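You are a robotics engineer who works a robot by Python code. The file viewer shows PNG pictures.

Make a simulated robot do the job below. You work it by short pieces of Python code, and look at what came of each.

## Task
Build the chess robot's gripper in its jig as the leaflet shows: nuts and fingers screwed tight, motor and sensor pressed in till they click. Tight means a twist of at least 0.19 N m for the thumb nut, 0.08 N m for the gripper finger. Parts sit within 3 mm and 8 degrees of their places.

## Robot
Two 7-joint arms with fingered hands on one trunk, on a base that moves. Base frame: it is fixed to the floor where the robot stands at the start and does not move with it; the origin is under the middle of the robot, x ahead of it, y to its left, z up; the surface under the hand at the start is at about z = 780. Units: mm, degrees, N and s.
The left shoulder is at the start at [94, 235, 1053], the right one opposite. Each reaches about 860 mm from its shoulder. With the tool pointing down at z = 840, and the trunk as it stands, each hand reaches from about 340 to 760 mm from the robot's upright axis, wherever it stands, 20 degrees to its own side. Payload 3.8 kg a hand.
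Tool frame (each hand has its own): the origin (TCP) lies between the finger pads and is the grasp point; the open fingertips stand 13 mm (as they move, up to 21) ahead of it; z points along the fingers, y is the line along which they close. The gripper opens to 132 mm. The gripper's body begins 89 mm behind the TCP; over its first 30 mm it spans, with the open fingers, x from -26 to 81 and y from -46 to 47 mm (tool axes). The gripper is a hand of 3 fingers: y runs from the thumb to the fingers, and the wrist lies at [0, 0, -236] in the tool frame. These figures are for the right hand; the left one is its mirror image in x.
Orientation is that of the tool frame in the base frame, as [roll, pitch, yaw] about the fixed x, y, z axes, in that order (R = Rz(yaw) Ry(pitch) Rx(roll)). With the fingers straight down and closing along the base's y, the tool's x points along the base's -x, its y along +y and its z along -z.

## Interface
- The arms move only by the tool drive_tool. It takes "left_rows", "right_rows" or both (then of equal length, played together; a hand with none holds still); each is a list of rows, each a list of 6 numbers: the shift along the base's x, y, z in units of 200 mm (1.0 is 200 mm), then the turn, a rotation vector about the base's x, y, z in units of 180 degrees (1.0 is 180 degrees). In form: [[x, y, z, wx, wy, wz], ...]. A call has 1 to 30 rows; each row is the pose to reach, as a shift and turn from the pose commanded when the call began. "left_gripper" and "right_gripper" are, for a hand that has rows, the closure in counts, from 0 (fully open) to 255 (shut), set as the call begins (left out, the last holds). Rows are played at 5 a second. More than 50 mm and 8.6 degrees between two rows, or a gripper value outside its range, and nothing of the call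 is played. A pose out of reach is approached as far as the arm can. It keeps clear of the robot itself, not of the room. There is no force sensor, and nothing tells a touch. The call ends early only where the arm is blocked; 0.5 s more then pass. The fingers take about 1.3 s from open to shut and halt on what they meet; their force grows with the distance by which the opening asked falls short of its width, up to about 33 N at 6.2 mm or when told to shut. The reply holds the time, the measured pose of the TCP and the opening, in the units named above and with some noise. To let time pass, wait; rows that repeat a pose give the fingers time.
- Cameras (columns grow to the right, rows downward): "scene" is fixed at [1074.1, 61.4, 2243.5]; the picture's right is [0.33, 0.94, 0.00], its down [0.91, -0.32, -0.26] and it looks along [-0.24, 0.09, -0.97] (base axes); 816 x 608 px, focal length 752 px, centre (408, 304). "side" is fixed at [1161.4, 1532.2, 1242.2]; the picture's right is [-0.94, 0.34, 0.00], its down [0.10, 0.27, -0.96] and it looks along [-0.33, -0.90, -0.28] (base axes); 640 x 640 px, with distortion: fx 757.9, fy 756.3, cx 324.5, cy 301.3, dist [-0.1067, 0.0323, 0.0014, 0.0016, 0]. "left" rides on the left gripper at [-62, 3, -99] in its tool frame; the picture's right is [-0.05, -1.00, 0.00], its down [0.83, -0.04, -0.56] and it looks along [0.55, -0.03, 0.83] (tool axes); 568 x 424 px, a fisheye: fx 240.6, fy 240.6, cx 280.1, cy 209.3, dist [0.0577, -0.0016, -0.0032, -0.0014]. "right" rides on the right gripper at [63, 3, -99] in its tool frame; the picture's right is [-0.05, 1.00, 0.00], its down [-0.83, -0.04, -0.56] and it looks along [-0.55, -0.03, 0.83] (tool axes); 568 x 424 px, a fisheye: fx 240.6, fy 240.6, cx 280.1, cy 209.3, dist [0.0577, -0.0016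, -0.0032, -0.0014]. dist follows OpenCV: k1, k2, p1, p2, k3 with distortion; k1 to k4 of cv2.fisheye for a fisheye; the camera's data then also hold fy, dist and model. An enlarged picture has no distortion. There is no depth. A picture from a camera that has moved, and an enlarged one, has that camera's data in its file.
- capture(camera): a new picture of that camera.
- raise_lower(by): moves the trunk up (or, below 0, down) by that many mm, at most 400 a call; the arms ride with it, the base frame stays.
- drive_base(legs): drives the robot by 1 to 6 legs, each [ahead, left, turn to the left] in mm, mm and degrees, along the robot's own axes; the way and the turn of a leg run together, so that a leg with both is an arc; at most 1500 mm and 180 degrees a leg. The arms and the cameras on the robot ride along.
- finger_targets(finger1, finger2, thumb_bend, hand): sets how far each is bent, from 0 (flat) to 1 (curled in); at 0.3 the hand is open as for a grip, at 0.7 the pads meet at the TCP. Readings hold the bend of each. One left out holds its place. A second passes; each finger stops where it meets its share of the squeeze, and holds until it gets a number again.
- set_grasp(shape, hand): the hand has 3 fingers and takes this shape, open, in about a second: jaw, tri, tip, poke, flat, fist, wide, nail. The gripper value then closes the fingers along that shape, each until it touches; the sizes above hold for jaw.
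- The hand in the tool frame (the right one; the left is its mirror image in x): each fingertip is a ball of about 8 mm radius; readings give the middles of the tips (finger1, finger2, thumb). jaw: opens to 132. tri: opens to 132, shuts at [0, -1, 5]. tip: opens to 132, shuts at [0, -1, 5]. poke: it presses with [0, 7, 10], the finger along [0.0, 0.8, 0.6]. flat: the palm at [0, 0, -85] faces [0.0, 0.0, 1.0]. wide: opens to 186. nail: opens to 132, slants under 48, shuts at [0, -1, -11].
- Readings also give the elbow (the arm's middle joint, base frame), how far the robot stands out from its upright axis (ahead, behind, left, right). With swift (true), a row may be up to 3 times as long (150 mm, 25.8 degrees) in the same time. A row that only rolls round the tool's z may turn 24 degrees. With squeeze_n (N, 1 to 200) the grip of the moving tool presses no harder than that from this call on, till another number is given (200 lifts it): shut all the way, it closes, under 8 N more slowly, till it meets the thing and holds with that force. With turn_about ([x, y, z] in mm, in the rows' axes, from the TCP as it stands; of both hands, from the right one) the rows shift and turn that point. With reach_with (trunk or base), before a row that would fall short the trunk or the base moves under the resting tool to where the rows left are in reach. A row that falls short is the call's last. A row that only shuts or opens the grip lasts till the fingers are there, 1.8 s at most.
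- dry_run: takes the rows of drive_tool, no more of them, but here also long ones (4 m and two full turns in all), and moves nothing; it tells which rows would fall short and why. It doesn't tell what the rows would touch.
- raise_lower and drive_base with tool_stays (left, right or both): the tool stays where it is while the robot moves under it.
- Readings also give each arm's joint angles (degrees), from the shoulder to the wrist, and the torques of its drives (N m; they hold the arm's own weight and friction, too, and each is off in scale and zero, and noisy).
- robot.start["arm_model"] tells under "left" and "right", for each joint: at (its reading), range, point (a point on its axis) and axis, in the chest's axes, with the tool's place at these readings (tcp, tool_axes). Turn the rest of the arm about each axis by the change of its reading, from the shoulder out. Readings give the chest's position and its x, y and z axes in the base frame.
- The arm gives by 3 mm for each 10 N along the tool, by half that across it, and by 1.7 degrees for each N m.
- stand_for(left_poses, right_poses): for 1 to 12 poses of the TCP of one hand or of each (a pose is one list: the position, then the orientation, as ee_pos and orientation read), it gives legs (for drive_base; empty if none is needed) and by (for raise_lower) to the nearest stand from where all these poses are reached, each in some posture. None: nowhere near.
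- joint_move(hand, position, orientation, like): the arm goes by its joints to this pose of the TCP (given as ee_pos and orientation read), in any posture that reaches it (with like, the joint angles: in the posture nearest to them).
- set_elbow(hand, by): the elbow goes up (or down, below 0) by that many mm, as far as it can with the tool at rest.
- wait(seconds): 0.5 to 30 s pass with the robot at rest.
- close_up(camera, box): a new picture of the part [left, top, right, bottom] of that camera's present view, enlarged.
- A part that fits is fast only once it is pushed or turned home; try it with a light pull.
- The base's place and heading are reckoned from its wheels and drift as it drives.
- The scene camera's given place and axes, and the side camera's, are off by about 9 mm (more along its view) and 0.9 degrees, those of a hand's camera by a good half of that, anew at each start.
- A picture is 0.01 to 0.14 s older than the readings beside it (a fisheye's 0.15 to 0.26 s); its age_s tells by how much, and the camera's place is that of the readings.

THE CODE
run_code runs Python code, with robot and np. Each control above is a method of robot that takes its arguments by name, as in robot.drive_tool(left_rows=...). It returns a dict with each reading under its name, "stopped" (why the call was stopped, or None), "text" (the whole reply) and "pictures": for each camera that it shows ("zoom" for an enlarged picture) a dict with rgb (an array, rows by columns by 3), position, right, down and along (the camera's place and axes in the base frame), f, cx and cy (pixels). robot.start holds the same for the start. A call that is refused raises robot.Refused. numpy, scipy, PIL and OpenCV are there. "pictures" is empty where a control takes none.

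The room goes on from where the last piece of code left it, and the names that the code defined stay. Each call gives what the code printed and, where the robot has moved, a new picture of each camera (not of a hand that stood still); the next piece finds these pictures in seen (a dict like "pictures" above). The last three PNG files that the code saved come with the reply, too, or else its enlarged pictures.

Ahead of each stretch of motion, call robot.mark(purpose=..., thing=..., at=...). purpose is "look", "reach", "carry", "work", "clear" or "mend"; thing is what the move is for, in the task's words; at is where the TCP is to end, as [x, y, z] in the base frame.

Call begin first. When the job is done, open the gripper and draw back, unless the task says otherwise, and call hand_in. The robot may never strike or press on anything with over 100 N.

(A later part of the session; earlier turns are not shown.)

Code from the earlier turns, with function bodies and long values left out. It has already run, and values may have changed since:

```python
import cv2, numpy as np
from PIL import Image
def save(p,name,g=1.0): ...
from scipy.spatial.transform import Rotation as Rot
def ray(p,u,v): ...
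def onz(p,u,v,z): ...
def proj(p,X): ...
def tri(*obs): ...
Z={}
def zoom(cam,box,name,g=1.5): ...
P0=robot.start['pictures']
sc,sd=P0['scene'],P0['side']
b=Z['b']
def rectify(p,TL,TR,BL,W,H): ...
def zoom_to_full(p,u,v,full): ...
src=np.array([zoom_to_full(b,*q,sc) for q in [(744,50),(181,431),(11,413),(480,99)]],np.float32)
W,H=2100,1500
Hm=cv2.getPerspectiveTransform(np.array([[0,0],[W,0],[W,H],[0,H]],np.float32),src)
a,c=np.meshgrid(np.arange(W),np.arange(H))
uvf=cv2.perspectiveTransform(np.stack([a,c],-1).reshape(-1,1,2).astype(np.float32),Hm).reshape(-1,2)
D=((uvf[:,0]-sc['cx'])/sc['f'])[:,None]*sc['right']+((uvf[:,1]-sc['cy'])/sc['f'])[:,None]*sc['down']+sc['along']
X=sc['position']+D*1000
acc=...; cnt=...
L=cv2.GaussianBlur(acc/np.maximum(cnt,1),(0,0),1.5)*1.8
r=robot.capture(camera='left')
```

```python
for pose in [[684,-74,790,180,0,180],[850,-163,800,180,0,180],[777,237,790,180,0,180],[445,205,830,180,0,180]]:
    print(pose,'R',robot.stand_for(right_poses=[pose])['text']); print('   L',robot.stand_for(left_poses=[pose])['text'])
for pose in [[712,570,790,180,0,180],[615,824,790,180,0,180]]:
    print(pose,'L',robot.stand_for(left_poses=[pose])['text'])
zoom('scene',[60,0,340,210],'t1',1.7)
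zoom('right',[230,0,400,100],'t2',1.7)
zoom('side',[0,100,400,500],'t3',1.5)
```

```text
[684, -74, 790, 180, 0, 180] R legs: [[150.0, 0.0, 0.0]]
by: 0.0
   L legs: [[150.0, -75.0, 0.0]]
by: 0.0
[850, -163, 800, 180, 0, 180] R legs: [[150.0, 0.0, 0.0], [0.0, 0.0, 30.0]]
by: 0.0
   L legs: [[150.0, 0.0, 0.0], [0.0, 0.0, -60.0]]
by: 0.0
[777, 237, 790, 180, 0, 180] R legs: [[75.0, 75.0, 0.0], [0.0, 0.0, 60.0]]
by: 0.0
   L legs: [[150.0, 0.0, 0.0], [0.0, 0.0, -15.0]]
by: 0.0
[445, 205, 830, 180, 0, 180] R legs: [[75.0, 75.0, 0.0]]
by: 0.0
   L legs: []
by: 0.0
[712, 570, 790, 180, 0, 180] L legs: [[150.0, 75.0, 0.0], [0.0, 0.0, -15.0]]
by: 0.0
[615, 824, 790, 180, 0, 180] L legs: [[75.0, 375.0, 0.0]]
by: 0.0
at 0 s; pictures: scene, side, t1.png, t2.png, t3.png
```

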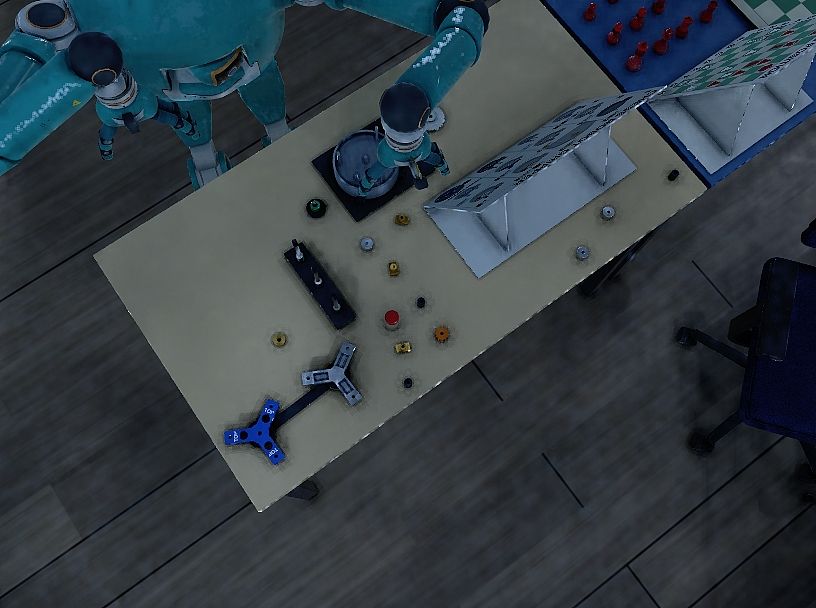

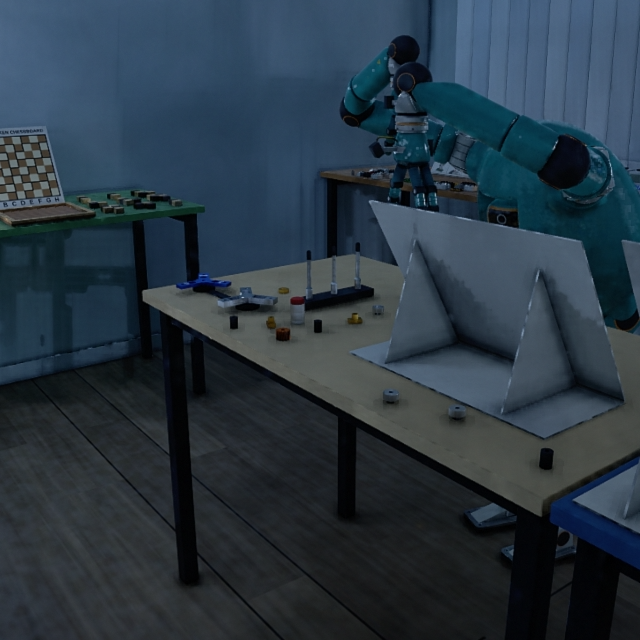

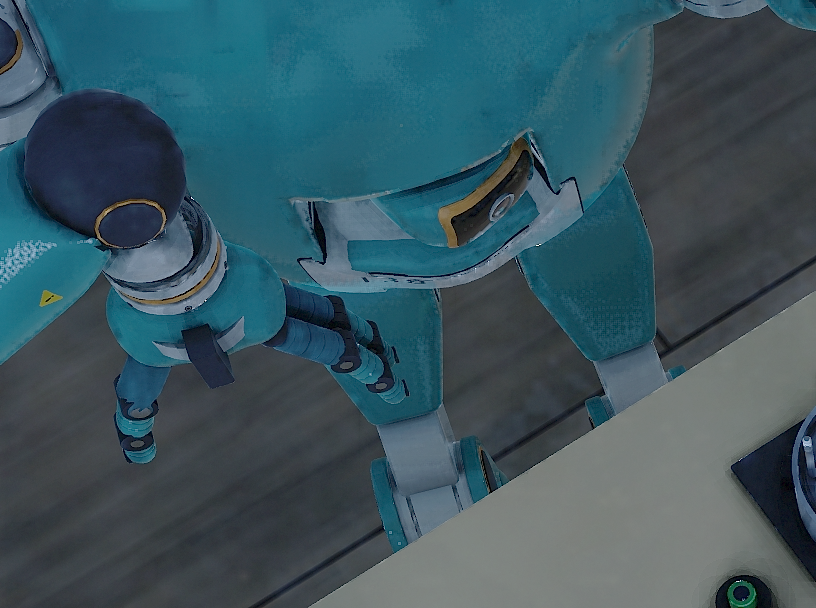

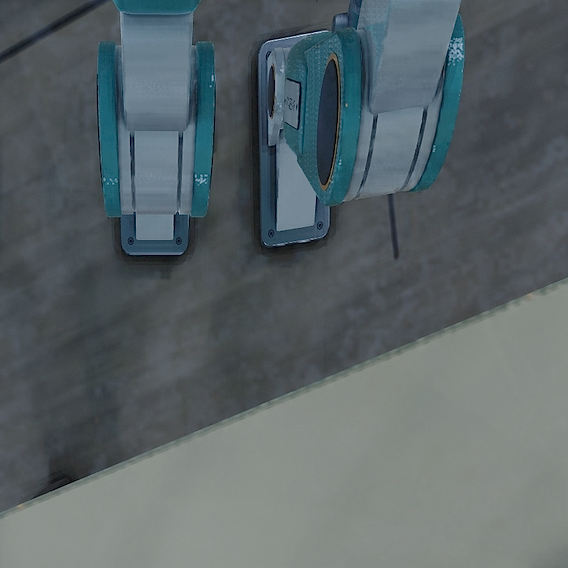

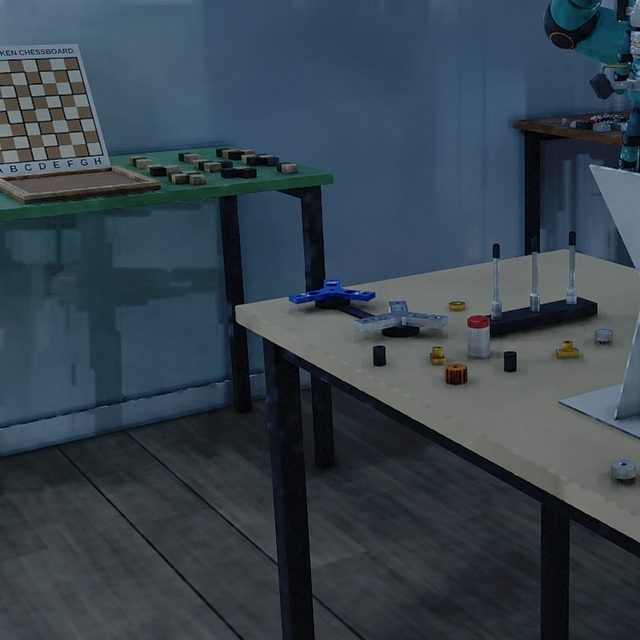

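```python
c1=np.array([391,-383.]);e1=np.array([0.959,0.283]);e2=np.array([-0.283,0.959])
def ab(X): d=np.array(X[:2])-c1; return np.array([d@e1,d@e2])
def xy(a,b): return c1+a*e1+b*e2
t3=Z['t3'];rr=P0['right'];ll=P0['left']
for n,p,u,v,z in [('green leg front',t3,324,466,0),('green leg back',t3,243,410,0),('wallbase',t3,0,458,0),('own leg',sd,189,582,0),('own leg2',sd,347,516,0),('own leg sc',sc,308,495,0),('own leg sc2',sc,590,290,0),
  ('green corner',t3,332,177,760),('brown corner',t3,514,122,760),('wood foot',Z['r1'],282,382,0),('chair seat',sc,765,260,480),('chair seat',sc,742,420,480),('chair wheel',sc,685,337,30),('chair wheel',sc,700,445,30),
  ('green leg r',rr,88,163,0),('floor corner',rr,212,360,0),('x',rr,172,278,0),('feet',Z['t2'],155,255,20),('feet',Z['t2'],295,245,20)]:
    X=onz(p,u,v,z);print(n,X,ab(X))
print('knee',tri((Z['t2'],155,205),(Z['t1'],440,520)))
print('chest',tri((Z['t1'],502,205),(Z['sd1'],338,86)))
zoom('right',[150,290,400,400],'t1',1.7)
# floor map from the right camera and the others
def floormap(p,z=0):
    a,b_=np.meshgrid(np.linspace(-1500,3000,900),np.linspace(2200,-2300,900))
    Pxy=c1+a[...,None]*e1+b_[...,None]*e2
    X=np.concatenate([Pxy,np.full(a.shape+(1,),z)],-1).reshape(-1,3)
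    uv=proj(p,X); uv[(X-p['position'])@p['along']<0]=-10
    uv=uv.reshape(900,900,2).astype(np.float32)
    im=cv2.remap(p['rgb'],uv[...,0],uv[...,1],cv2.INTER_CUBIC)
    for k in range(0,900,100):
        cv2.line(im,(k,0),(k,899),(90,90,0),1);cv2.line(im,(0,k),(899,k),(90,90,0),1)
        cv2.putText(im,str(-1500+5*k),(k+2,12),0,0.4,(255,255,0));cv2.putText(im,str(2200-5*k),(2,k+24),0,0.4,(0,255,255))
    return im
save(floormap(rr),'fm.png',1.8)
```

```text
green leg front [  660.3 -1335.2     0. ] [ -11.2 -989.3]
green leg back [  805.7 -1830.9     0. ] [  -12.1 -1505.9]
wallbase [ 1464.4 -1687.2     0. ] [  660.3 -1554.5]
own leg [ 926.2 -125.8    0. ] [586.1  95.2]
own leg2 [ 426.6 -278.     0. ] [63.8 90.6]
own leg sc [ 949.4 -201.3    0. ] [586.9  16.2]
own leg sc2 [654.  810.5   0. ] [ 589.9 1070.1]
green corner [  601. -1351.   760.] [ -72.6 -987.7]
brown corner [ -207.1 -2260.3   760. ] [-1104.9 -1631. ]
wood foot [2269.2  290.6    0. ] [1991.9  114.4]
chair seat [ 817.5 1087.5  480. ] [ 825.1 1289.6]
chair seat [1153.2  860.1  480. ] [1082.8  976.4]
chair wheel [ 891.2 1012.2   30. ] [ 874.5 1196.4]
chair wheel [1197.8  917.    30. ] [1141.6 1018.4]
green leg r [  659.8 -1339.5     0. ] [ -12.9 -993.4]
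floor corner [ 3386.1 -1172.2     0. ] [ 2648.9 -1604.4]
x [ 1686.7 -1059.3     0. ] [ 1051.2 -1015.2]
feet [ 118.9 -111.1   20. ] [-184.   337.7]
feet [118.9  94.8  20. ] [-125.7  535.2]
knee (array([ 168.5, -124.8,  521.4]), [13.9, 13.9])
chest (array([163.7,  14.1, 919.3]), [5.6, 5.6])
at 0 s; pictures: t1.png, fm.png
```

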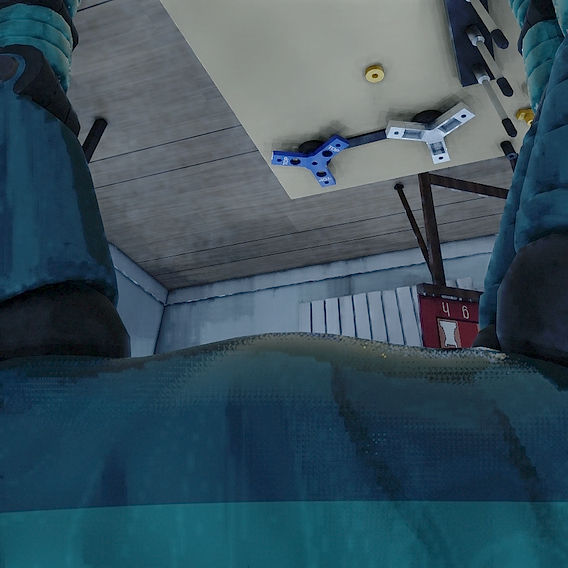

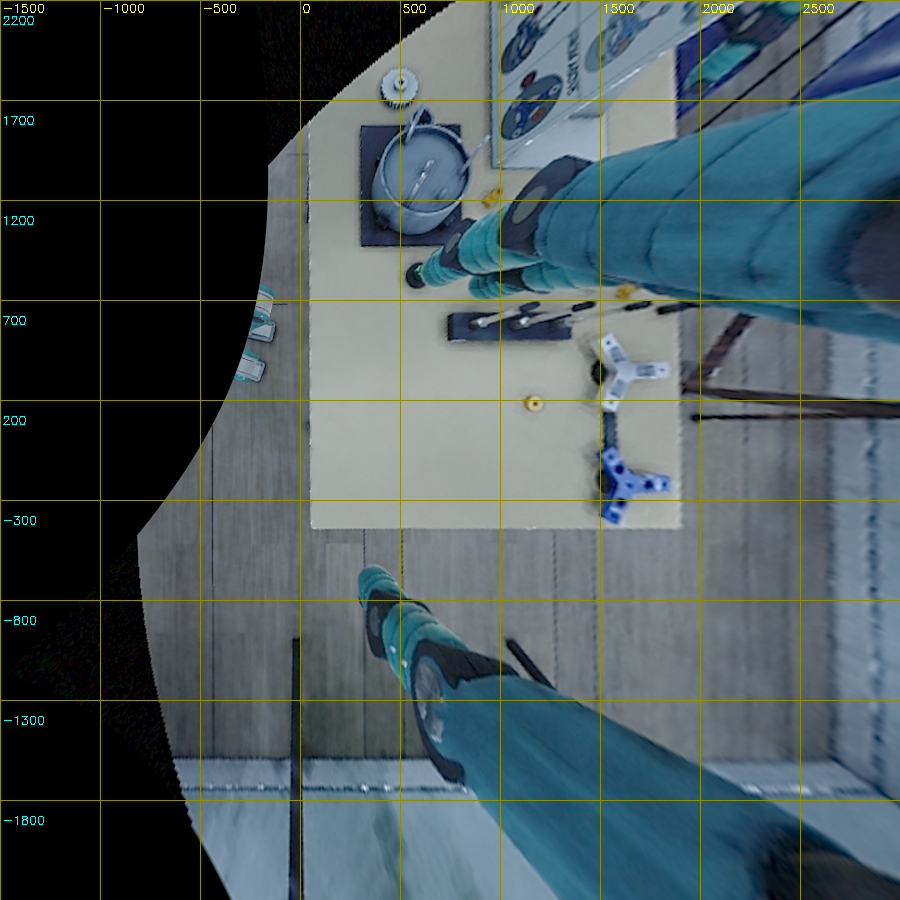

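```python
from scipy.optimize import least_squares
AM=robot.start['arm_model']
def fk(h,q):
    m=AM[h];T=np.eye(4);pts=[]
    for i in range(7):
        ax=np.array(m['axis'][i],float);ax/=np.linalg.norm(ax);p=np.array(m['point'][i],float)
        pts.append(T[:3,:3]@p+T[:3,3])
        R=Rot.from_rotvec(ax*np.radians(q[i]-m['at'][i])).as_matrix()
        M=np.eye(4);M[:3,:3]=R;M[:3,3]=p-R@p;T=T@M
    return T[:3,:3]@np.array(m['tcp'])+T[:3,3],T[:3,:3]@np.array(m['tool_axes']).T,pts
S=robot.start
Cc=np.array(S['chest position']);Cr=np.array(S['chest axes']).T
for h in ['left','right']:
    p,R,pts=fk(h,S[h+'_joint angles']);print(Cr@p+Cc,Rot.from_matrix(Cr@R).as_euler('xyz',degrees=True),[Cr@x+Cc for x in pts])
def dr(h,X,yaw=0,st=None):
    st=st or S
    d=(np.array(X)-st[h+'_ee_pos'])/200
    return robot.dry_run(**{h+'_rows':[list(d)+[0,0,yaw/180]]})
r=dr('left',[445,205,830]);print(r)
print(dr('right',[684,-74,790])['text'])
print(dr('right',[445,205,840])['text'])
print(dr('left',[330,379,790])['text'])
for X in [[300,200,790],[250,200,790],[200,300,790],[300,0,790],[350,-100,790],[400,-200,790],[450,-300,790],[700,0,840],[650,0,840]]:
    print(X,dr('left',X)['text'])
```

```text
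[ 526.7  274.8 1001.3] [ 180.   -0. -180.] [array([  64.2,  174.1, 1039. ]), array([  93.7,  234.9, 1052.8]), array([ 157.8,  306.3, 1065.2]), array([ 326.1,  453.8, 1106.8]), array([ 404.2,  410.7, 1151.6]), array([ 526.7,  274.6, 1237.7]), array([ 526.7,  274.7, 1182.7])]
[ 352.7 -119.  1072.5] [-180.    0.  180.] [array([  64.2, -173.7, 1039. ]), array([  93.5, -232.9, 1058.8]), array([ 170.9, -284.2, 1085.8]), array([ 359.9, -382. , 1166.7]), array([ 374.3, -300.7, 1222.7]), array([ 352.4, -119. , 1308.8]), array([ 352.5, -119. , 1253.9])]
{'stopped': None, 'text': 'every row is in reach\nleft fingertips at the last pose, as now bent (base frame): [[457.0, 279.0, 825.0], [433.0, 279.0, 825.0], [445.0, 130.0, 826.0]]', 'every row is in reach': '', 'left fingertips at the last pose, as now bent (base frame)': [[457.0, 279.0, 825.0], [433.0, 279.0, 825.0], [445.0, 130.0, 826.0]], 'pictures': {}}
every row is in reach
right fingertips at the last pose, as now bent (base frame): [[673.0, 0.0, 785.0], [697.0, 0.0, 785.0], [685.0, -149.0, 786.0]]
every row is in reach
right fingertips at the last pose, as now bent (base frame): [[434.0, 279.0, 835.0], [458.0, 279.0, 835.0], [446.0, 130.0, 836.0]]
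every row is in reach
left fingertips at the last pose, as now bent (base frame): [[342.0, 453.0, 785.0], [318.0, 453.0, 785.0], [330.0, 304.0, 786.0]]
[300, 200, 790] left hand would fall short: row 1 (row 1: joint 4 at its end (1 is at the shoulder); short by 53.0 mm and 0.0 degrees; another posture of the arm reaches the last pose; with reach_with the robot looks for a place from which the rows are in reach)
left fingertips at the last pose, as now bent (base frame): [[312.0, 274.0, 785.0], [288.0, 274.0, 785.0], [300.0, 125.0, 786.0]]
[250, 200, 790] left hand would fall short: row 1 (row 1: joint 4 at its end (1 is at the shoulder); short by 108.0 mm and 0.0 degrees; the last pose is in reach with the trunk moved by 100.0 mm; with reach_with the robot looks for a place from which the rows are in reach)
left fingertips at the last pose, as now bent (base frame): [[262.0, 274.0, 785.0], [238.0, 274.0, 785.0], [250.0, 125.0, 786.0]]
[200, 300, 790] left hand would fall short: row 1 (row 1: joint 4 at its end (1 is at the shoulder); short by 142.0 mm and 0.0 degrees; the last pose is in reach with the trunk moved by -250.0 mm; with reach_with the robot looks for a place from which the rows are in reach)
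left fingertips at the last pose, as now bent (base frame): [[212.0, 374.0, 785.0], [188.0, 374.0, 785.0], [200.0, 225.0, 786.0]]
[300, 0, 790] every row is in reach
left fingertips at the last pose, as now bent (base frame): [[312.0, 74.0, 785.0], [288.0, 74.0, 785.0], [300.0, -75.0, 786.0]]
[350, -100, 790] left hand would fall short: row 1 (row 1: the arm would meet the other arm; short by 118.0 mm and 0.0 degrees; another posture of the arm reaches the last pose; with reach_with the robot looks for a place from which the rows are in reach)
left fingertips at the last pose, as now bent (base frame): [[362.0, -26.0, 785.0], [338.0, -26.0, 785.0], [350.0, -175.0, 786.0]]
[400, -200, 790] every row is in reach
left fingertips at the last pose, as now bent (base frame): [[412.0, -126.0, 785.0], [388.0, -126.0, 785.0], [400.0, -275.0, 786.0]]
[450, -300, 790] left hand would fall short: row 1 (row 1: the arm would meet the other arm; short by 79.0 mm and 0.0 degrees; no clear posture reaches the last pose from here; it does with the base 0.0 mm ahead and -100.0 to the left; it does with the tool turned by [-30.0, 0.0, 0.0] degrees about the base axes; with reach_with the robot looks for a place from which the rows are in reach)
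left fingertips at the last pose, as now bent (base frame): [[462.0, -226.0, 785.0], [438.0, -226.0, 785.0], [450.0, -375.0, 786.0]]
[700, 0, 840] left hand would fall short: row 1 (row 1: the arm is stretched; short by 39.0 mm and 0.0 degrees; no clear posture reaches the last pose from here; it does with the base 100.0 mm ahead and 0.0 to the left; it does with the tool turned by [0.0, -30.0, 0.0] degrees about the base axes; with reach_with the robot looks for a place from which the rows are in reach)
left fingertips at the last pose, as now bent (base frame): [[712.0, 74.0, 835.0], [688.0, 74.0, 835.0], [700.0, -75.0, 836.0]]
[650, 0, 840] every row is in reach
left fingertips at the last pose, as now bent (base frame): [[662.0, 74.0, 835.0], [638.0, 74.0, 835.0], [650.0, -75.0, 836.0]]
at 0 s; pictures: scene, side
```

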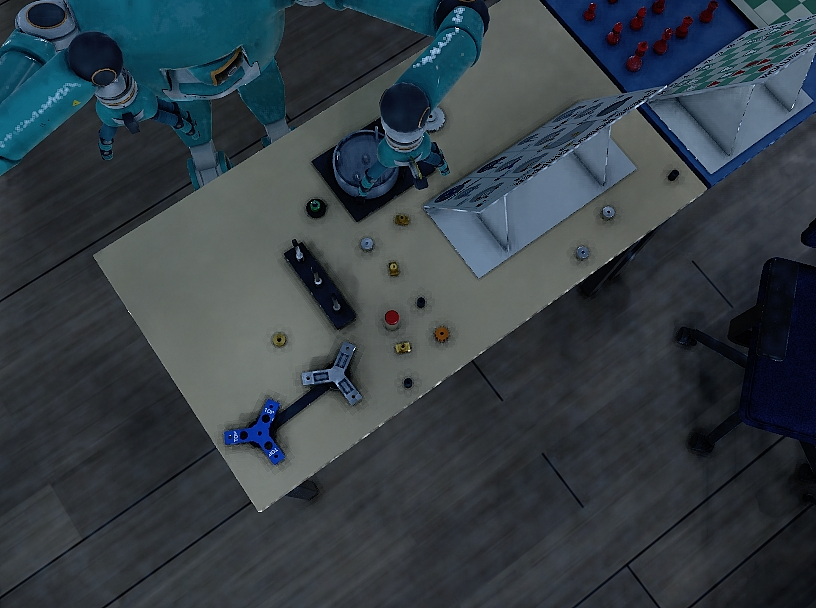

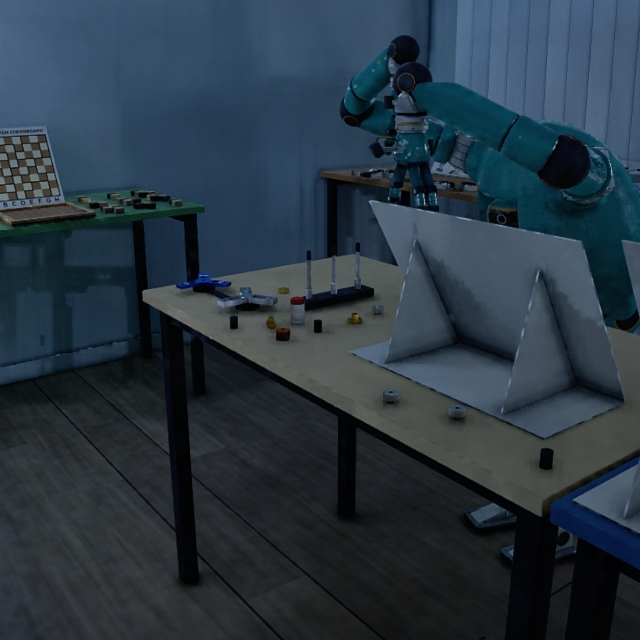

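```python
import scipy.ndimage as ndi
CAL={c:np.zeros(6) for c in ['scene','side','left','right']}   # cam-frame shift (mm), rotvec (deg)
EP=[np.zeros(3)]; epoch=0      # odometry -> world : dx,dy,dth about the jig
PIV=np.array([445.,205.,0])
VIEWS=[];OBS=[];PTS={};SAMEZ=[];CUR={}
def orth(p):
    R=np.stack([p['right'],p['down'],p['along']],1);U,_,Vt=np.linalg.svd(R);return U@Vt
def epT(e):
    R=Rot.from_euler('z',e[2],degrees=True).as_matrix();return R,PIV+np.array([e[0],e[1],0])-R@PIV
def vpose(v,cal=None,ep=None,dv=None):
    cal=(cal or CAL)[v['cam']]; dv=v['dv'] if dv is None else dv
    pos=v['pos']+v['R']@cal[:3]+dv[:3]; R=Rot.from_rotvec(np.radians(dv[3:])).as_matrix()@v['R']@Rot.from_rotvec(np.radians(cal[3:])).as_matrix()
    if v['cam'] in('left','right'):
        Re,te=epT((ep or EP)[v['ep']]);pos=Re@pos+te;R=Re@R
    return pos,R
def viewof(cam,p):
    for i,v in enumerate(VIEWS):
        if v['cam']==cam and np.allclose(v['pos'],p['position'],atol=1e-6) and np.allclose(v['R'],orth(p),atol=1e-6): return i
    VIEWS.append(dict(cam=cam,pos=np.array(p['position'],float),R=orth(p),ep=epoch,dv=np.zeros(6)));return len(VIEWS)-1
def cor(cam,p):
    vi=viewof(cam,p);pos,R=vpose(VIEWS[vi])
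    return {**p,'position':pos,'right':R[:,0],'down':R[:,1],'along':R[:,2],'vi':vi,'cam':cam}
def full(cam):
    CUR[cam]=robot.capture(camera=cam)['pictures'][cam];return cor(cam,CUR[cam])
def zat(cam,C,half,n=1):
    f=cor(cam,CUR[cam]);C=np.array(C,float)
    uv=proj(f,C)[0];d=np.linalg.norm(C-f['position']);H,W=f['rgb'].shape[:2]
    hp=max(half*f['f']/d,W/12.);hv=hp*(H/W if cam=='scene' else 1)
    if cam=='scene': hp=max(half*f['f']/d*W/H,W/12.);hv=hp*H/W
    u0=np.clip(uv[0]-hp,0,max(W-2*hp,0));v0=np.clip(uv[1]-hv,0,max(H-2*hv,0))
    box=[int(u0),int(v0),int(min(u0+2*hp,W)),int(min(v0+2*hv,H))]
    ps=[robot.close_up(camera=cam,box=box)['pictures']['zoom'] for _ in range(n)]
    p=dict(ps[0]);p['rgb']=np.mean([q['rgb'] for q in ps],0).astype(np.float32)
    return cor(cam,p)
def top(p,C,half,N=300):
    # plan view on the plane z=C[2]; picture up = +x, left = +y
    s=np.linspace(half,-half,N);Y,X_=np.meshgrid(s,s)
    X=np.stack([C[0]+X_,C[1]+Y,np.full_like(Y,C[2])],-1).reshape(-1,3)
    uv=proj(p,X).reshape(N,N,2).astype(np.float32)
    return cv2.remap(np.asarray(p['rgb'],np.float32),uv[...,0]+PO,uv[...,1]+PO,cv2.INTER_CUBIC)
PO=-0.5   # pixel centre convention
def sample(p,X):
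    uv=proj(p,X.reshape(-1,3));im=p.get('_s')
    if im is None:
        im=p['_s']=cv2.GaussianBlur(np.sqrt(np.maximum(np.asarray(p['rgb'],np.float32),0)/255),(0,0),0.8)
    return np.stack([ndi.map_coordinates(im[...,k],[uv[:,1]+PO,uv[:,0]+PO],order=1,mode='nearest') for k in range(3)],-1).reshape(X.shape[:-1]+(3,))
def fitc(p,C,r,search=3,dr=0.15,pol=0,arc=None,fixr=False,w=None):
    # arc: (centre angle, half width) in degrees, 0 = the side facing the camera; pol +1: brighter inside
    C=np.array(C,float);a0=np.arctan2(*(p['position']-C)[1::-1])
    th=np.radians(np.linspace(-180,180,72,endpoint=False)) if arc is None else np.radians(np.concatenate([np.linspace(a-h,a+h,int(h/2)+2) for a,h in (arc if isinstance(arc,list) else [arc])]))
    th=th+a0;U=np.stack([np.cos(th),np.sin(th),0*th],1)
    px=np.linalg.norm(C-p['position'])/p['f'];h=max(0.9*px,0.12)
    def edge(X,U):
        d=sample(p,X-h*U)-sample(p,X+h*U)
        return np.linalg.norm(d,axis=-1) if pol==0 else pol*d.sum(-1)/1.7
    if search>0:
        st=max(search/14,0.8*px);g=np.arange(-search,search+1e-6,st);rs=r*(1+np.linspace(-dr,dr,7)) if not fixr else np.array([r])
        G=np.stack(np.meshgrid(g,g,[0.],indexing='ij'),-1).reshape(-1,3)
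        h0=h;h=max(h,0.7*st)
        e=edge(C+G[:,None,None]+rs[None,:,None,None]*U[::2],U[::2]);sc_=(np.sign(e)*np.sqrt(abs(e))).mean(-1);h=h0
        i,j=np.unravel_index(sc_.argmax(),sc_.shape);C=C+G[i];r=rs[j]
    for it in range(3):
        ww=(w or max(0.7,2.5*px))*(1 if it==0 else 0.7);t=np.linspace(-ww,ww,31)
        e=edge(C+(r+t)[None,:,None]*U[:,None],U[:,None]);k=e.argmax(1);pk=e.max(1)
        wt=np.clip(e-0.6*pk[:,None],0,None)*(abs(t[None]-t[k][:,None])<2*h);tt=(wt*t).sum(1)/np.maximum(wt.sum(1),1e-9)
        ok=(k>0)&(k<30)&(pk>0.3*np.median(pk))
        if ok.sum()<6: break
        Q=C+(r+tt)[:,None]*U
        f=lambda x:(np.linalg.norm(Q[ok,:2]-x[:2],axis=1)-(r if fixr else x[2]))
        s=least_squares(f,[C[0],C[1],r],loss='cauchy',f_scale=max(0.08,0.4*px));C=np.array([s.x[0],s.x[1],C[2]]);r=r if fixr else s.x[2]
        res=np.median(abs(s.fun))
    else: return C,r,res
    return C,r,9.
TILES=[]
def tile(p,C,rs,half,label,N=260,g=1.5):
    im=np.clip(top(p,C,half,N),0,255);im=(im/max(np.percentile(im,99.5),30)).clip(0,1)**(1/g)*255;im=np.ascontiguousarray(im.astype(np.uint8))
    c=(N-1)/2
    for r in rs:
        for a in np.radians(np.arange(0,360,15)):
            cv2.circle(im,(int(round((c+r/half*c*np.cos(a))*16)),int(round((c+r/half*c*np.sin(a))*16))),12,(255,0,0),-1,cv2.LINE_AA,4)
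    cv2.circle(im,(int(c*16),int(c*16)),20,(0,255,0),-1,cv2.LINE_AA,4)
    cv2.putText(im,label,(2,12),0,0.42,(255,255,0),1);TILES.append(im)
def show(name='m.png',cols=5):
    if not TILES: return
    N=max(t.shape[0] for t in TILES);M=max(t.shape[1] for t in TILES);cols=min(cols,len(TILES));rows=-(-len(TILES)//cols);im=np.zeros((rows*N,cols*M,3),np.uint8)
    for i,t in enumerate(TILES): im[i//cols*N:i//cols*N+t.shape[0],i%cols*M:i%cols*M+t.shape[1]]=t
    Image.fromarray(im).save(name);TILES.clear()
def addobs(p,name,X,sig=0.6):
    d=np.array(X,float)-p['position'];R=np.stack([p['right'],p['down'],p['along']],1);dc=R.T@d/np.linalg.norm(d)
    OBS[:]=[o for o in OBS if not(o['vi']==p['vi'] and o['name']==name)]
    OBS.append(dict(vi=p['vi'],name=name,d=dc,sig=np.hypot(sig/p['f'],0.05/np.linalg.norm(d))))
    PTS.setdefault(name,np.array(X,float))
def addpx(p,name,u,v,sig=1.5,z=None):
    o,d=ray(p,u,v);z=PTS[name][2] if z is None else z;addobs(p,name,o+d*(z-o[2])/d[2],sig)
RAD={}
def meas(cam,name,r=None,C=None,search=3,add=True,p=None,half=None,sig=0.7,**kw):
    C=PTS[name] if C is None else np.array(C,float);r=r or RAD[name][0]
    if name in RAD: kw={**RAD[name][1],**kw}
    p=p or zat(cam,C,r+search+4)
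    C2,r2,res=fitc(p,C,r,search,**kw);tile(p,C2,[r2],half or r*1.5+2,f'{cam[:2]} {name} r{r2:.2f} e{res:.2f}')
    if add and res<1: addobs(p,name,C2,sig)
    return C2,r2
def BA(verbose=True,useviews=None):
    obs=OBS;names=sorted({o['name'] for o in obs});vis=sorted({o['vi'] for o in obs if VIEWS[o['vi']]['cam'] in('left','right')})
    cams=list(CAL);ni={n:i for i,n in enumerate(names)};allv=sorted({o['vi'] for o in obs})
    x0=np.concatenate([CAL[c] for c in cams]+[e for e in EP[1:]]+[VIEWS[i]['dv'] for i in vis]+[PTS[n] for n in names])
    oe=24;ov=oe+3*(len(EP)-1);op=ov+6*len(vis);Pini=np.array([PTS[n] for n in names])
    ovi=np.array([allv.index(o['vi']) for o in obs]);opi=np.array([ni[o['name']] for o in obs]);od=np.array([o['d'] for o in obs]);osg=np.array([o['sig'] for o in obs])
    b1=np.cross(od,[0,1,0.]);b1/=np.linalg.norm(b1,axis=1)[:,None];b2=np.cross(od,b1)
    def unpack(x):
        cal={c:x[6*i:6*i+6] for i,c in enumerate(cams)};ep=[np.zeros(3)]+[x[oe+3*i:oe+3*i+3] for i in range(len(EP)-1)]
        dv={v:x[ov+6*i:ov+6*i+6] for i,v in enumerate(vis)};return cal,ep,dv,x[op:].reshape(-1,3)
    def f(x,rob=True):
        cal,ep,dv,Pn=unpack(x);ps=[vpose(VIEWS[v],cal,ep,dv.get(v,np.zeros(6))) for v in allv]
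        pos=np.array([q[0] for q in ps])[ovi];R=np.array([q[1] for q in ps])[ovi]
        d=np.einsum('nij,ni->nj',R,Pn[opi]-pos);d/=np.linalg.norm(d,axis=1)[:,None]
        e=np.stack([(d*b1).sum(1),(d*b2).sum(1)],1)/osg[:,None]
        if not rob: return e
        n2=(e**2).sum(1,keepdims=True)+1e-9;e=e*np.sqrt(9*np.log1p(n2/9)/n2)
        out=[e.ravel()]
        for c in cams: out.append(cal[c]/(np.array([6,6,10,.6,.6,.6])*(1 if c in('scene','side') else 0.55)))
        for q in ep[1:]: out.append(q/np.array([100,100,10]))
        for v in vis: out.append(dv[v]/np.array([.35,.35,.35,.07,.07,.07]))
        out.append(((Pn-Pini)/300).ravel())
        for grp in SAMEZ:
            zs=np.array([Pn[ni[n],2] for n in grp if n in ni])
            if len(zs)>1: out.append((zs-zs.mean())/0.1)
        for fn in EXTRA:
            try: out.append(np.atleast_1d(fn(lambda n:Pn[ni[n]],cal)))
            except KeyError: pass
        return np.concatenate(out)
    s=least_squares(f,x0,method='lm' ,max_nfev=15*len(x0))
    cal,ep,dv,Pn=unpack(s.x)
    for c in cams: CAL[c]=cal[c].copy()
    for i in range(len(EP)): EP[i]=ep[i].copy()
    for v in vis: VIEWS[v]['dv']=dv[v].copy()
    for n in names: PTS[n]=Pn[ni[n]].copy()
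    cov=np.linalg.pinv(s.jac.T@s.jac);sd_=np.sqrt(np.diag(cov));e=np.linalg.norm(f(s.x,False),axis=1)
    global PSD;PSD={n:sd_[op+3*ni[n]:op+3*ni[n]+3] for n in names}
    if verbose:
        with np.printoptions(precision=2):
            for i,c in enumerate(cams): print(c,CAL[c],'+-',sd_[6*i:6*i+6])
            if len(EP)>1: print('EP',EP[1:])
        print('rms',round(float(np.sqrt((e**2).mean())),2),'bad',[(VIEWS[o['vi']]['cam'],o['vi'],o['name'],round(float(x),1)) for o,x in zip(obs,e) if x>3.5])
EXTRA=[]
def pp(*ns):
    for n in ns or sorted(PTS): print(n,PTS[n],'+-',PSD.get(n))
for c in CAL: full(c)
s1,s2,s3,s4=[cor('scene',Z[k]) for k in['s1','s2','s3','s4']]
for p,n,u,v,z,r,kw in [(s3,'washer',220,66,778,4,dict(pol=-1)),(s4,'gear',413,295,786,4,dict(pol=-1)),(s2,'slA',566,75,787,3,dict(pol=-1)),(s2,'slB',530,286,787,3,dict(pol=-1)),(s3,'slC',637,89,787,3,dict(pol=-1)),
  (s2,'nutC',417,186,784,3,dict(pol=-1)),(s2,'motor',523,502,817,14,dict()),(s2,'pinion',737,571,786,3.5,dict(pol=-1)),(s2,'sp1',648,432,790,3.3,dict(pol=-1)),(s3,'sp2',655,210,790,3.3,dict(pol=-1)),
  (s1,'sensor',130,481,795,5.5,dict(pol=-1)),(s3,'cl1',450,97,792,3.5,dict(pol=-1)),(s3,'cl2',318,197,792,3.5,dict(pol=-1)),(s3,'cl3',470,259,792,3.5,dict(pol=-1)),
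  (s3,'bl1',193,292,790,3.5,dict(pol=-1)),(s3,'bl2',55,396,790,3.5,dict(pol=-1)),(s3,'bl3',208,460,790,3.5,dict(pol=-1)),(s3,'bl0',152,382,790,4.5,dict(pol=-1)),
  (cor('scene',b),'nutA',570,430,784,3,dict(pol=-1)),(cor('scene',b),'nutB',492,552,784,3,dict(pol=-1)),(cor('scene',b),'sp3',772,313,790,3.3,dict(pol=-1))]:
    RAD[n]=(r,kw);PTS[n]=onz(p,u,v,z);meas('scene',n,search=1,half=18)
show(cols=7)
```

```text
at 0 s; pictures: m.png
```

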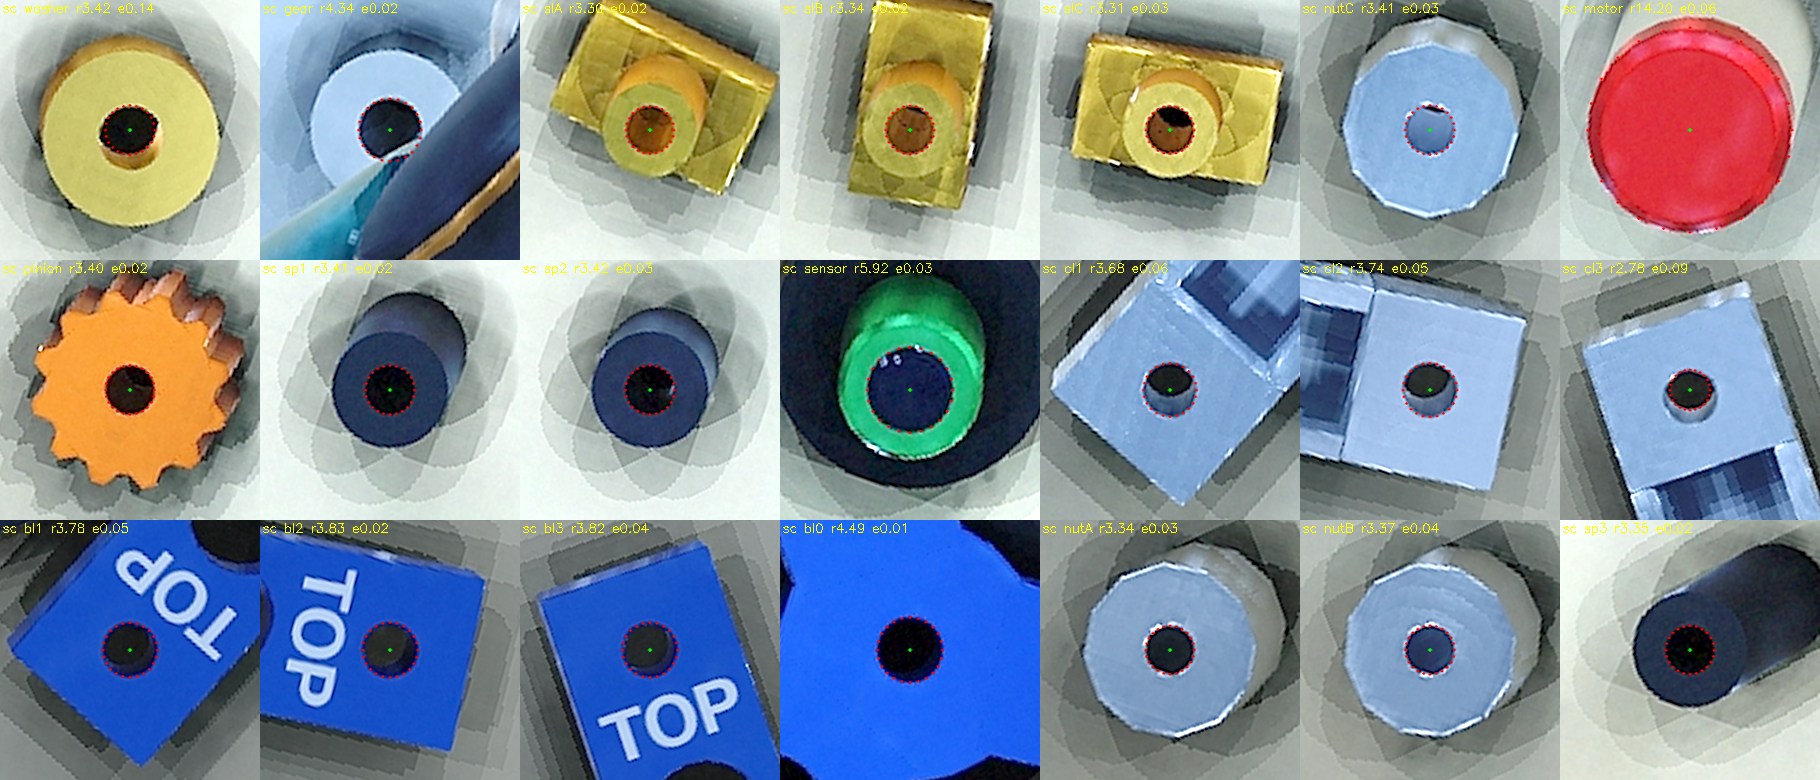

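```python
RAD['washer']=(12,dict(arc=(0,180),pol=0));RAD['cl3']=(3.8,dict(arc=(180,60),fixr=True));
meas('scene','washer',search=1,arc=[(180,95),(0,10)])
OBS[:]=[o for o in OBS if o['name']!='cl3']
l1,l2,l3,l4,r1,q1,q2=[cor(c,Z[k]) for c,k in[('left','l1'),('left','l2'),('left','l3'),('left','l4'),('right','r1'),('side','sd1'),('side','sd2')]]
for p,n,u,v in [(l2,'slB',243,228),(l2,'nutC',302,434),(l2,'slA',89,499),(l3,'gear',209,264),(l4,'sensor',220,339),(r1,'washer',239,180),(r1,'cl2',278,284),(r1,'cl1',400,253),(r1,'bl2',65,333),(r1,'bl3',151,374),(r1,'bl0',129,338),(r1,'sp2',487,326),
    (q2,'motor',368,317),(q2,'pinion',329,398),(q2,'sp1',421,375),(q2,'sp2',198,366),(q2,'nutC',581,337),(q2,'washer',331,292),(q2,'slA',519,356),(q2,'slC',297,366),(q1,'nutA',245,481),(q1,'nutB',106,447),(q1,'sp3',436,573)]:
    addpx(p,n,u,v)
for n,z,o in [('stA',850,[(s1,245,212),(l1,450,464)]),('stB',850,[(s1,441,87),(l1,180,509)]),('pin0',822,[(s1,386,236),(l1,292,368)]),('pin1',822,[(s1,341,329),(l1,387,295)]),
   ('fg1',890,[(s2,106,175),(q2,528,168),(r1,474,125)]),('fg2',890,[(s2,189,290),(q2,464,177),(r1,482,212)]),('fg3',890,[(s2,273,407),(q2,398,188),(r1,490,286)]),
   ('jigc1',780,[(s1,341,563),(l1,470,36)]),('jigc2',780,[(s1,111,259),(l1,509,400)])]:
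    for p,u,v in o: addpx(p,n,u,v,z=z,sig=2.5)
SAMEZ[:]=[['nutA','nutB','nutC'],['sp1','sp2','sp3'],['slA','slB','slC'],['cl1','cl2','cl3'],['bl0','bl1','bl2','bl3'],['stA','stB','stC'],['fg1','fg2','fg3'],['jigc1','jigc2']]
import time;t=time.time();BA();print(time.time()-t);pp();show()
```

```text
scene [ 6.07 -4.2  11.68  0.59  0.93 -0.23] +- [5.18 5.27 6.5  0.22 0.2  0.18]
side [  1.67   5.24 -11.38   0.07   0.04   0.35] +- [4.87 4.34 7.62 0.14 0.19 0.23]
left [ 4.41  0.52 -3.37  0.1   0.13  0.12] +- [2.56 2.75 3.23 0.29 0.28 0.23]
right [ 0.32  0.66 -1.26  0.17 -0.07  0.23] +- [2.8  2.89 3.5  0.26 0.24 0.26]
rms 12.1 bad [('side', 1, 'slA', 96.8)]
1.1489295959472656
bl0 [ 845.5 -122.7  799.4] +- [3.4 3.1 4. ]
bl1 [804.8 -86.8 799.4] +- [3.3 3.  4. ]
bl2 [ 834.8 -175.9  799.4] +- [3.4 3.3 4. ]
bl3 [ 897.  -105.5  799.4] +- [3.5 3.1 4. ]
cl1 [747.   84.9 802.3] +- [3.  2.7 3.8]
cl2 [777.   -4.3 802.3] +- [3.1 2.8 3.8]
cl3 [846.8  29.9 792. ] +- None
fg1 [537.8  54.8 896.6] +- [2.9 2.8 3.4]
fg2 [600.6  73.1 896.6] +- [2.9 2.8 3.4]
fg3 [663.2  91.3 896.6] +- [2.9 2.7 3.4]
gear [318.4 413.9 786.4] +- [4.3 3.2 6.1]
jigc1 [492.6 188.4 780.6] +- [3.2 2.8 4.6]
jigc2 [331.9 140.7 780.6] +- [3.7 3.  4.6]
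motor [721.4 185.4 824.3] +- [2.9 2.6 3.6]
nutA [649.3 685.9 792.4] +- [3.2 3.6 3.5]
nutB [713.2 600.6 792.4] +- [3.1 3.3 3.5]
nutC [550.4 191.3 792.4] +- [2.9 2.7 3.5]
pin0 [387.7 245.1 837.5] +- [4.1 2.8 5.7]
pin1 [420.2 215.3 837.1] +- [3.7 2.8 5.3]
pinion [777.8 269.7 794.5] +- [3.  2.6 3.6]
sensor [438.2 117.3 799.8] +- [3.1 2.8 3.8]
slA [520.8 277.2 793.6] +- [3.  2.7 3.6]
slB [615.4 225.6 793.6] +- [2.9 2.6 3.6]
slC [776.7 188.8 793.6] +- [3.  2.6 3.6]
sp1 [703.  253.1 798.1] +- [2.9 2.6 3.5]
sp2 [847.5 174.5 798.1] +- [3.2 2.6 3.5]
sp3 [616.4 851.5 798.1] +- [3.4 4.2 3.5]
stA [375.6 192.1 870.8] +- [3.5 2.8 4.3]
stB [349.4 282.7 870.8] +- [3.6 2.8 4.3]
washer [680.8 -35.9 783.4] +- [3.1 2.9 3.7]
at 0 s; pictures: m.png
```

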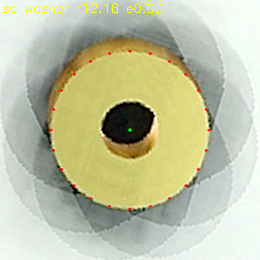

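```python
OBS[:]=[o for o in OBS if not(o['name']=='slA' and VIEWS[o['vi']]['cam']=='side')]
addpx(cor('side',Z['sd2']),'slB',519,356)
l1=cor('left',Z['l1'])
PTS['rim']=onz(l1,291,325,823);RAD['rim']=(65,dict(dr=0.06))
PTS['cup']=onz(l1,66,372,823);RAD['cup']=(18,dict())
for c in ['left','scene','right']:
    print(c,meas(c,'rim',search=4,half=75,**(dict(arc=(-90,80)) if c=='scene' else {})))
for c in ['left','right']: print(meas(c,'cup',search=4))
RAD['gear']=(12,dict());RAD['nutC']=(3.4,dict(pol=-1))
for n in ['slA','slB','nutC','gear','sensor']: meas('left',n,search=1,half=18)
for n in ['washer','bl0','bl1','bl2','bl3','cl1','cl2','gear','slA']: meas('right',n,search=1,half=18,sig=1.2)
show(cols=7)
```

```text
left (array([398.6, 246.3, 823. ]), np.float64(66.28289345081126))
scene (array([399.7, 244.6, 823. ]), np.float64(69.68485042634653))
right (array([392.4, 245.3, 823. ]), np.float64(65.07354052674611))
(array([367.2, 327.8, 823. ]), np.float64(16.37117924387843))
(array([373.9, 324.8, 823. ]), np.float64(16.07005266914137))
at 0 s; pictures: m.png
```

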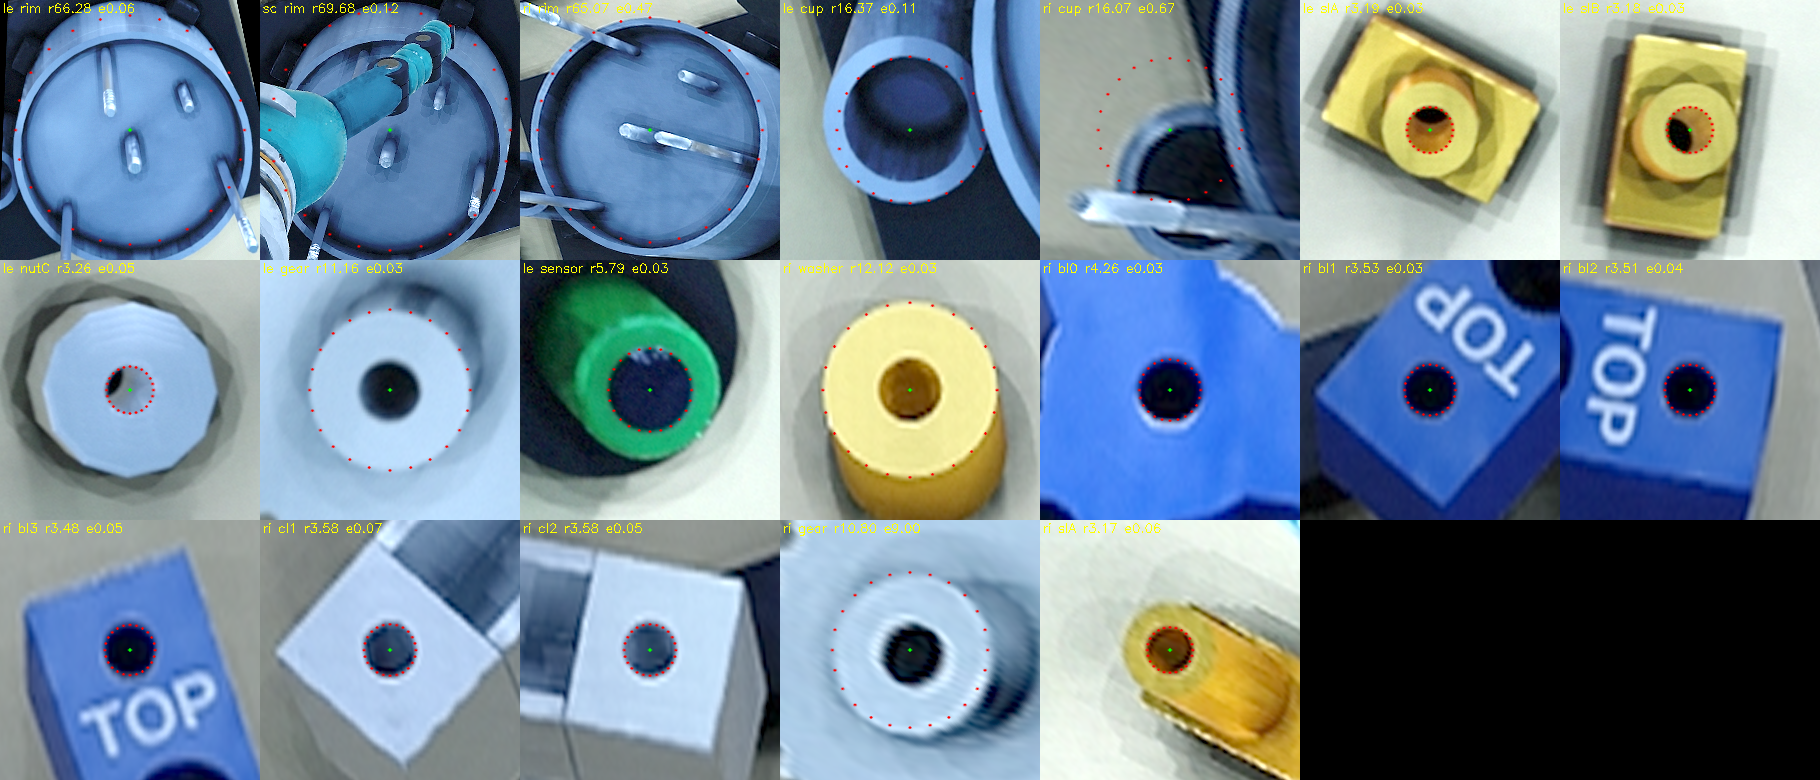

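```python
OBS[:]=[o for o in OBS if o['name'] not in('rim','cup')]
BA(False)
l1=cor('left',Z['l1'])
PTS['rim']=onz(l1,291,325,829);RAD['rim']=(65,dict(dr=0.04,pol=-1))
PTS['cup']=onz(l1,66,370,829);RAD['cup']=(14.5,dict(pol=-1))
for c in ['left','scene','right']:
    print(c,meas(c,'rim',search=3,half=75))
print(meas('left','cup',search=3))
meas('right','gear',r=4.4,pol=-1,search=1,sig=2)
def sview(p,C,half,hz,N=260):
    # upright view on the vertical plane through C that faces the camera
    d=C-p['position'];t=np.array([d[1],-d[0],0]);t/=np.linalg.norm(t)
    a,z=np.meshgrid(np.linspace(-half,half,N),np.linspace(hz,-hz,int(N*hz/half)))
    X=C+a[...,None]*t+z[...,None]*np.array([0,0,1.])
    uv=proj(p,X.reshape(-1,3)).reshape(a.shape+(2,)).astype(np.float32)
    return cv2.remap(np.asarray(p['rgb'],np.float32),uv[...,0]+PO,uv[...,1]+PO,cv2.INTER_CUBIC),t
def pview(p,C,half,label='',N=260,marks=(),g=1.5,keep=None):
    # a virtual camera aimed at C, z up in the picture
    C=np.array(C,float);d=C-p['position'];L=np.linalg.norm(d);d/=L;t=np.cross(d,[0,0,1.]);t/=np.linalg.norm(t);dn=np.cross(d,t)
    q=dict(position=p['position'],right=t,down=dn,along=d,f=(N/2)/half*L,cx=N/2,cy=N/2)
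    u,v=np.meshgrid(np.arange(N)+.5,np.arange(N)+.5);X=p['position']+((u-N/2)/q['f'])[...,None]*t*L+((v-N/2)/q['f'])[...,None]*dn*L+d*L
    uv=proj(p,X.reshape(-1,3)).reshape(N,N,2).astype(np.float32)
    im=np.clip(cv2.remap(np.asarray(p['rgb'],np.float32),uv[...,0]+PO,uv[...,1]+PO,cv2.INTER_CUBIC),0,255)
    im=np.ascontiguousarray(((im/max(np.percentile(im,99.5),30)).clip(0,1)**(1/g)*255).astype(np.uint8))
    for k,m in enumerate(marks):
        for x in proj(q,m):
            if np.all(abs(x)<1e4): cv2.circle(im,(int((x[0]-.5)*16),int((x[1]-.5)*16)),12,[(255,0,0),(0,255,0),(255,0,255),(255,255,0)][k%4],-1,cv2.LINE_AA,4)
    cv2.putText(im,label,(2,12),0,0.42,(255,255,0),1);TILES.append(im);q['src']=p
    return q
def circ(C,r,n=24,dz=0):
    a=np.linspace(0,2*np.pi,n,endpoint=False);return np.array(C)+np.stack([r*np.cos(a),r*np.sin(a),0*a+dz],1)
def addq(q,name,u,v,sig=1.0,z=None):
    o,d=ray(q,u,v);z=PTS[name][2] if z is None else z;addobs(q['src'],name,o+d*(z-o[2])/d[2],sig)
BA()
PTS['stC']=onz(cor('left',Z['l1']),260,293,PTS['stA'][2])
Q={}
for c in ['left','scene','right']:
    for n in ['stA','stB','stC','pin0','pin1']:
        Q[c,n]=pview(zat(c,PTS[n],10),PTS[n],10,c+n,marks=[circ(PTS[n],2 if n!='pin0' else 3,12)])
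show(cols=5);pp('rim','cup','stA','stB','pin0','pin1','washer','gear')
```

```text
left (array([397.5, 246.2, 829. ]), np.float64(64.22950377762787))
scene (array([397.1, 242.7, 829. ]), np.float64(67.41053636718836))
right (array([401.2, 246.9, 829. ]), np.float64(62.94624943470502))
(array([374.2, 327.3, 829. ]), np.float64(13.678435602850277))
scene [ 7.43 -5.18 12.23  0.57  0.89 -0.23] +- [4.84 4.86 6.34 0.2  0.19 0.17]
side [  1.71   5.24 -10.95   0.07   0.05   0.37] +- [4.74 4.23 7.54 0.13 0.18 0.21]
left [ 4.47  0.02 -2.81  0.05  0.08  0.04] +- [2.44 2.63 3.   0.27 0.24 0.2 ]
right [ 0.03  0.8  -2.55  0.31  0.02  0.39] +- [2.73 2.83 3.14 0.21 0.21 0.2 ]
rms 1.78 bad [('scene', 0, 'rim', 14.7)]
rim [399.1 246.6 830.7] +- [2.9 2.6 3.3]
cup [375.2 327.5 829.8] +- [184.2  45.5 232.4]
stA [375.5 192.4 870.3] +- [3.2 2.7 4. ]
stB [349.2 282.9 870.3] +- [3.3 2.7 4. ]
pin0 [387.5 245.4 837. ] +- [3.9 2.7 5.4]
pin1 [420.1 215.6 836.7] +- [3.6 2.7 5.1]
washer [680.6 -35.5 783.6] +- [3.  2.7 3.5]
gear [318.7 413.9 787. ] +- [3.4 3.  4.6]
at 0 s; pictures: m.png
```

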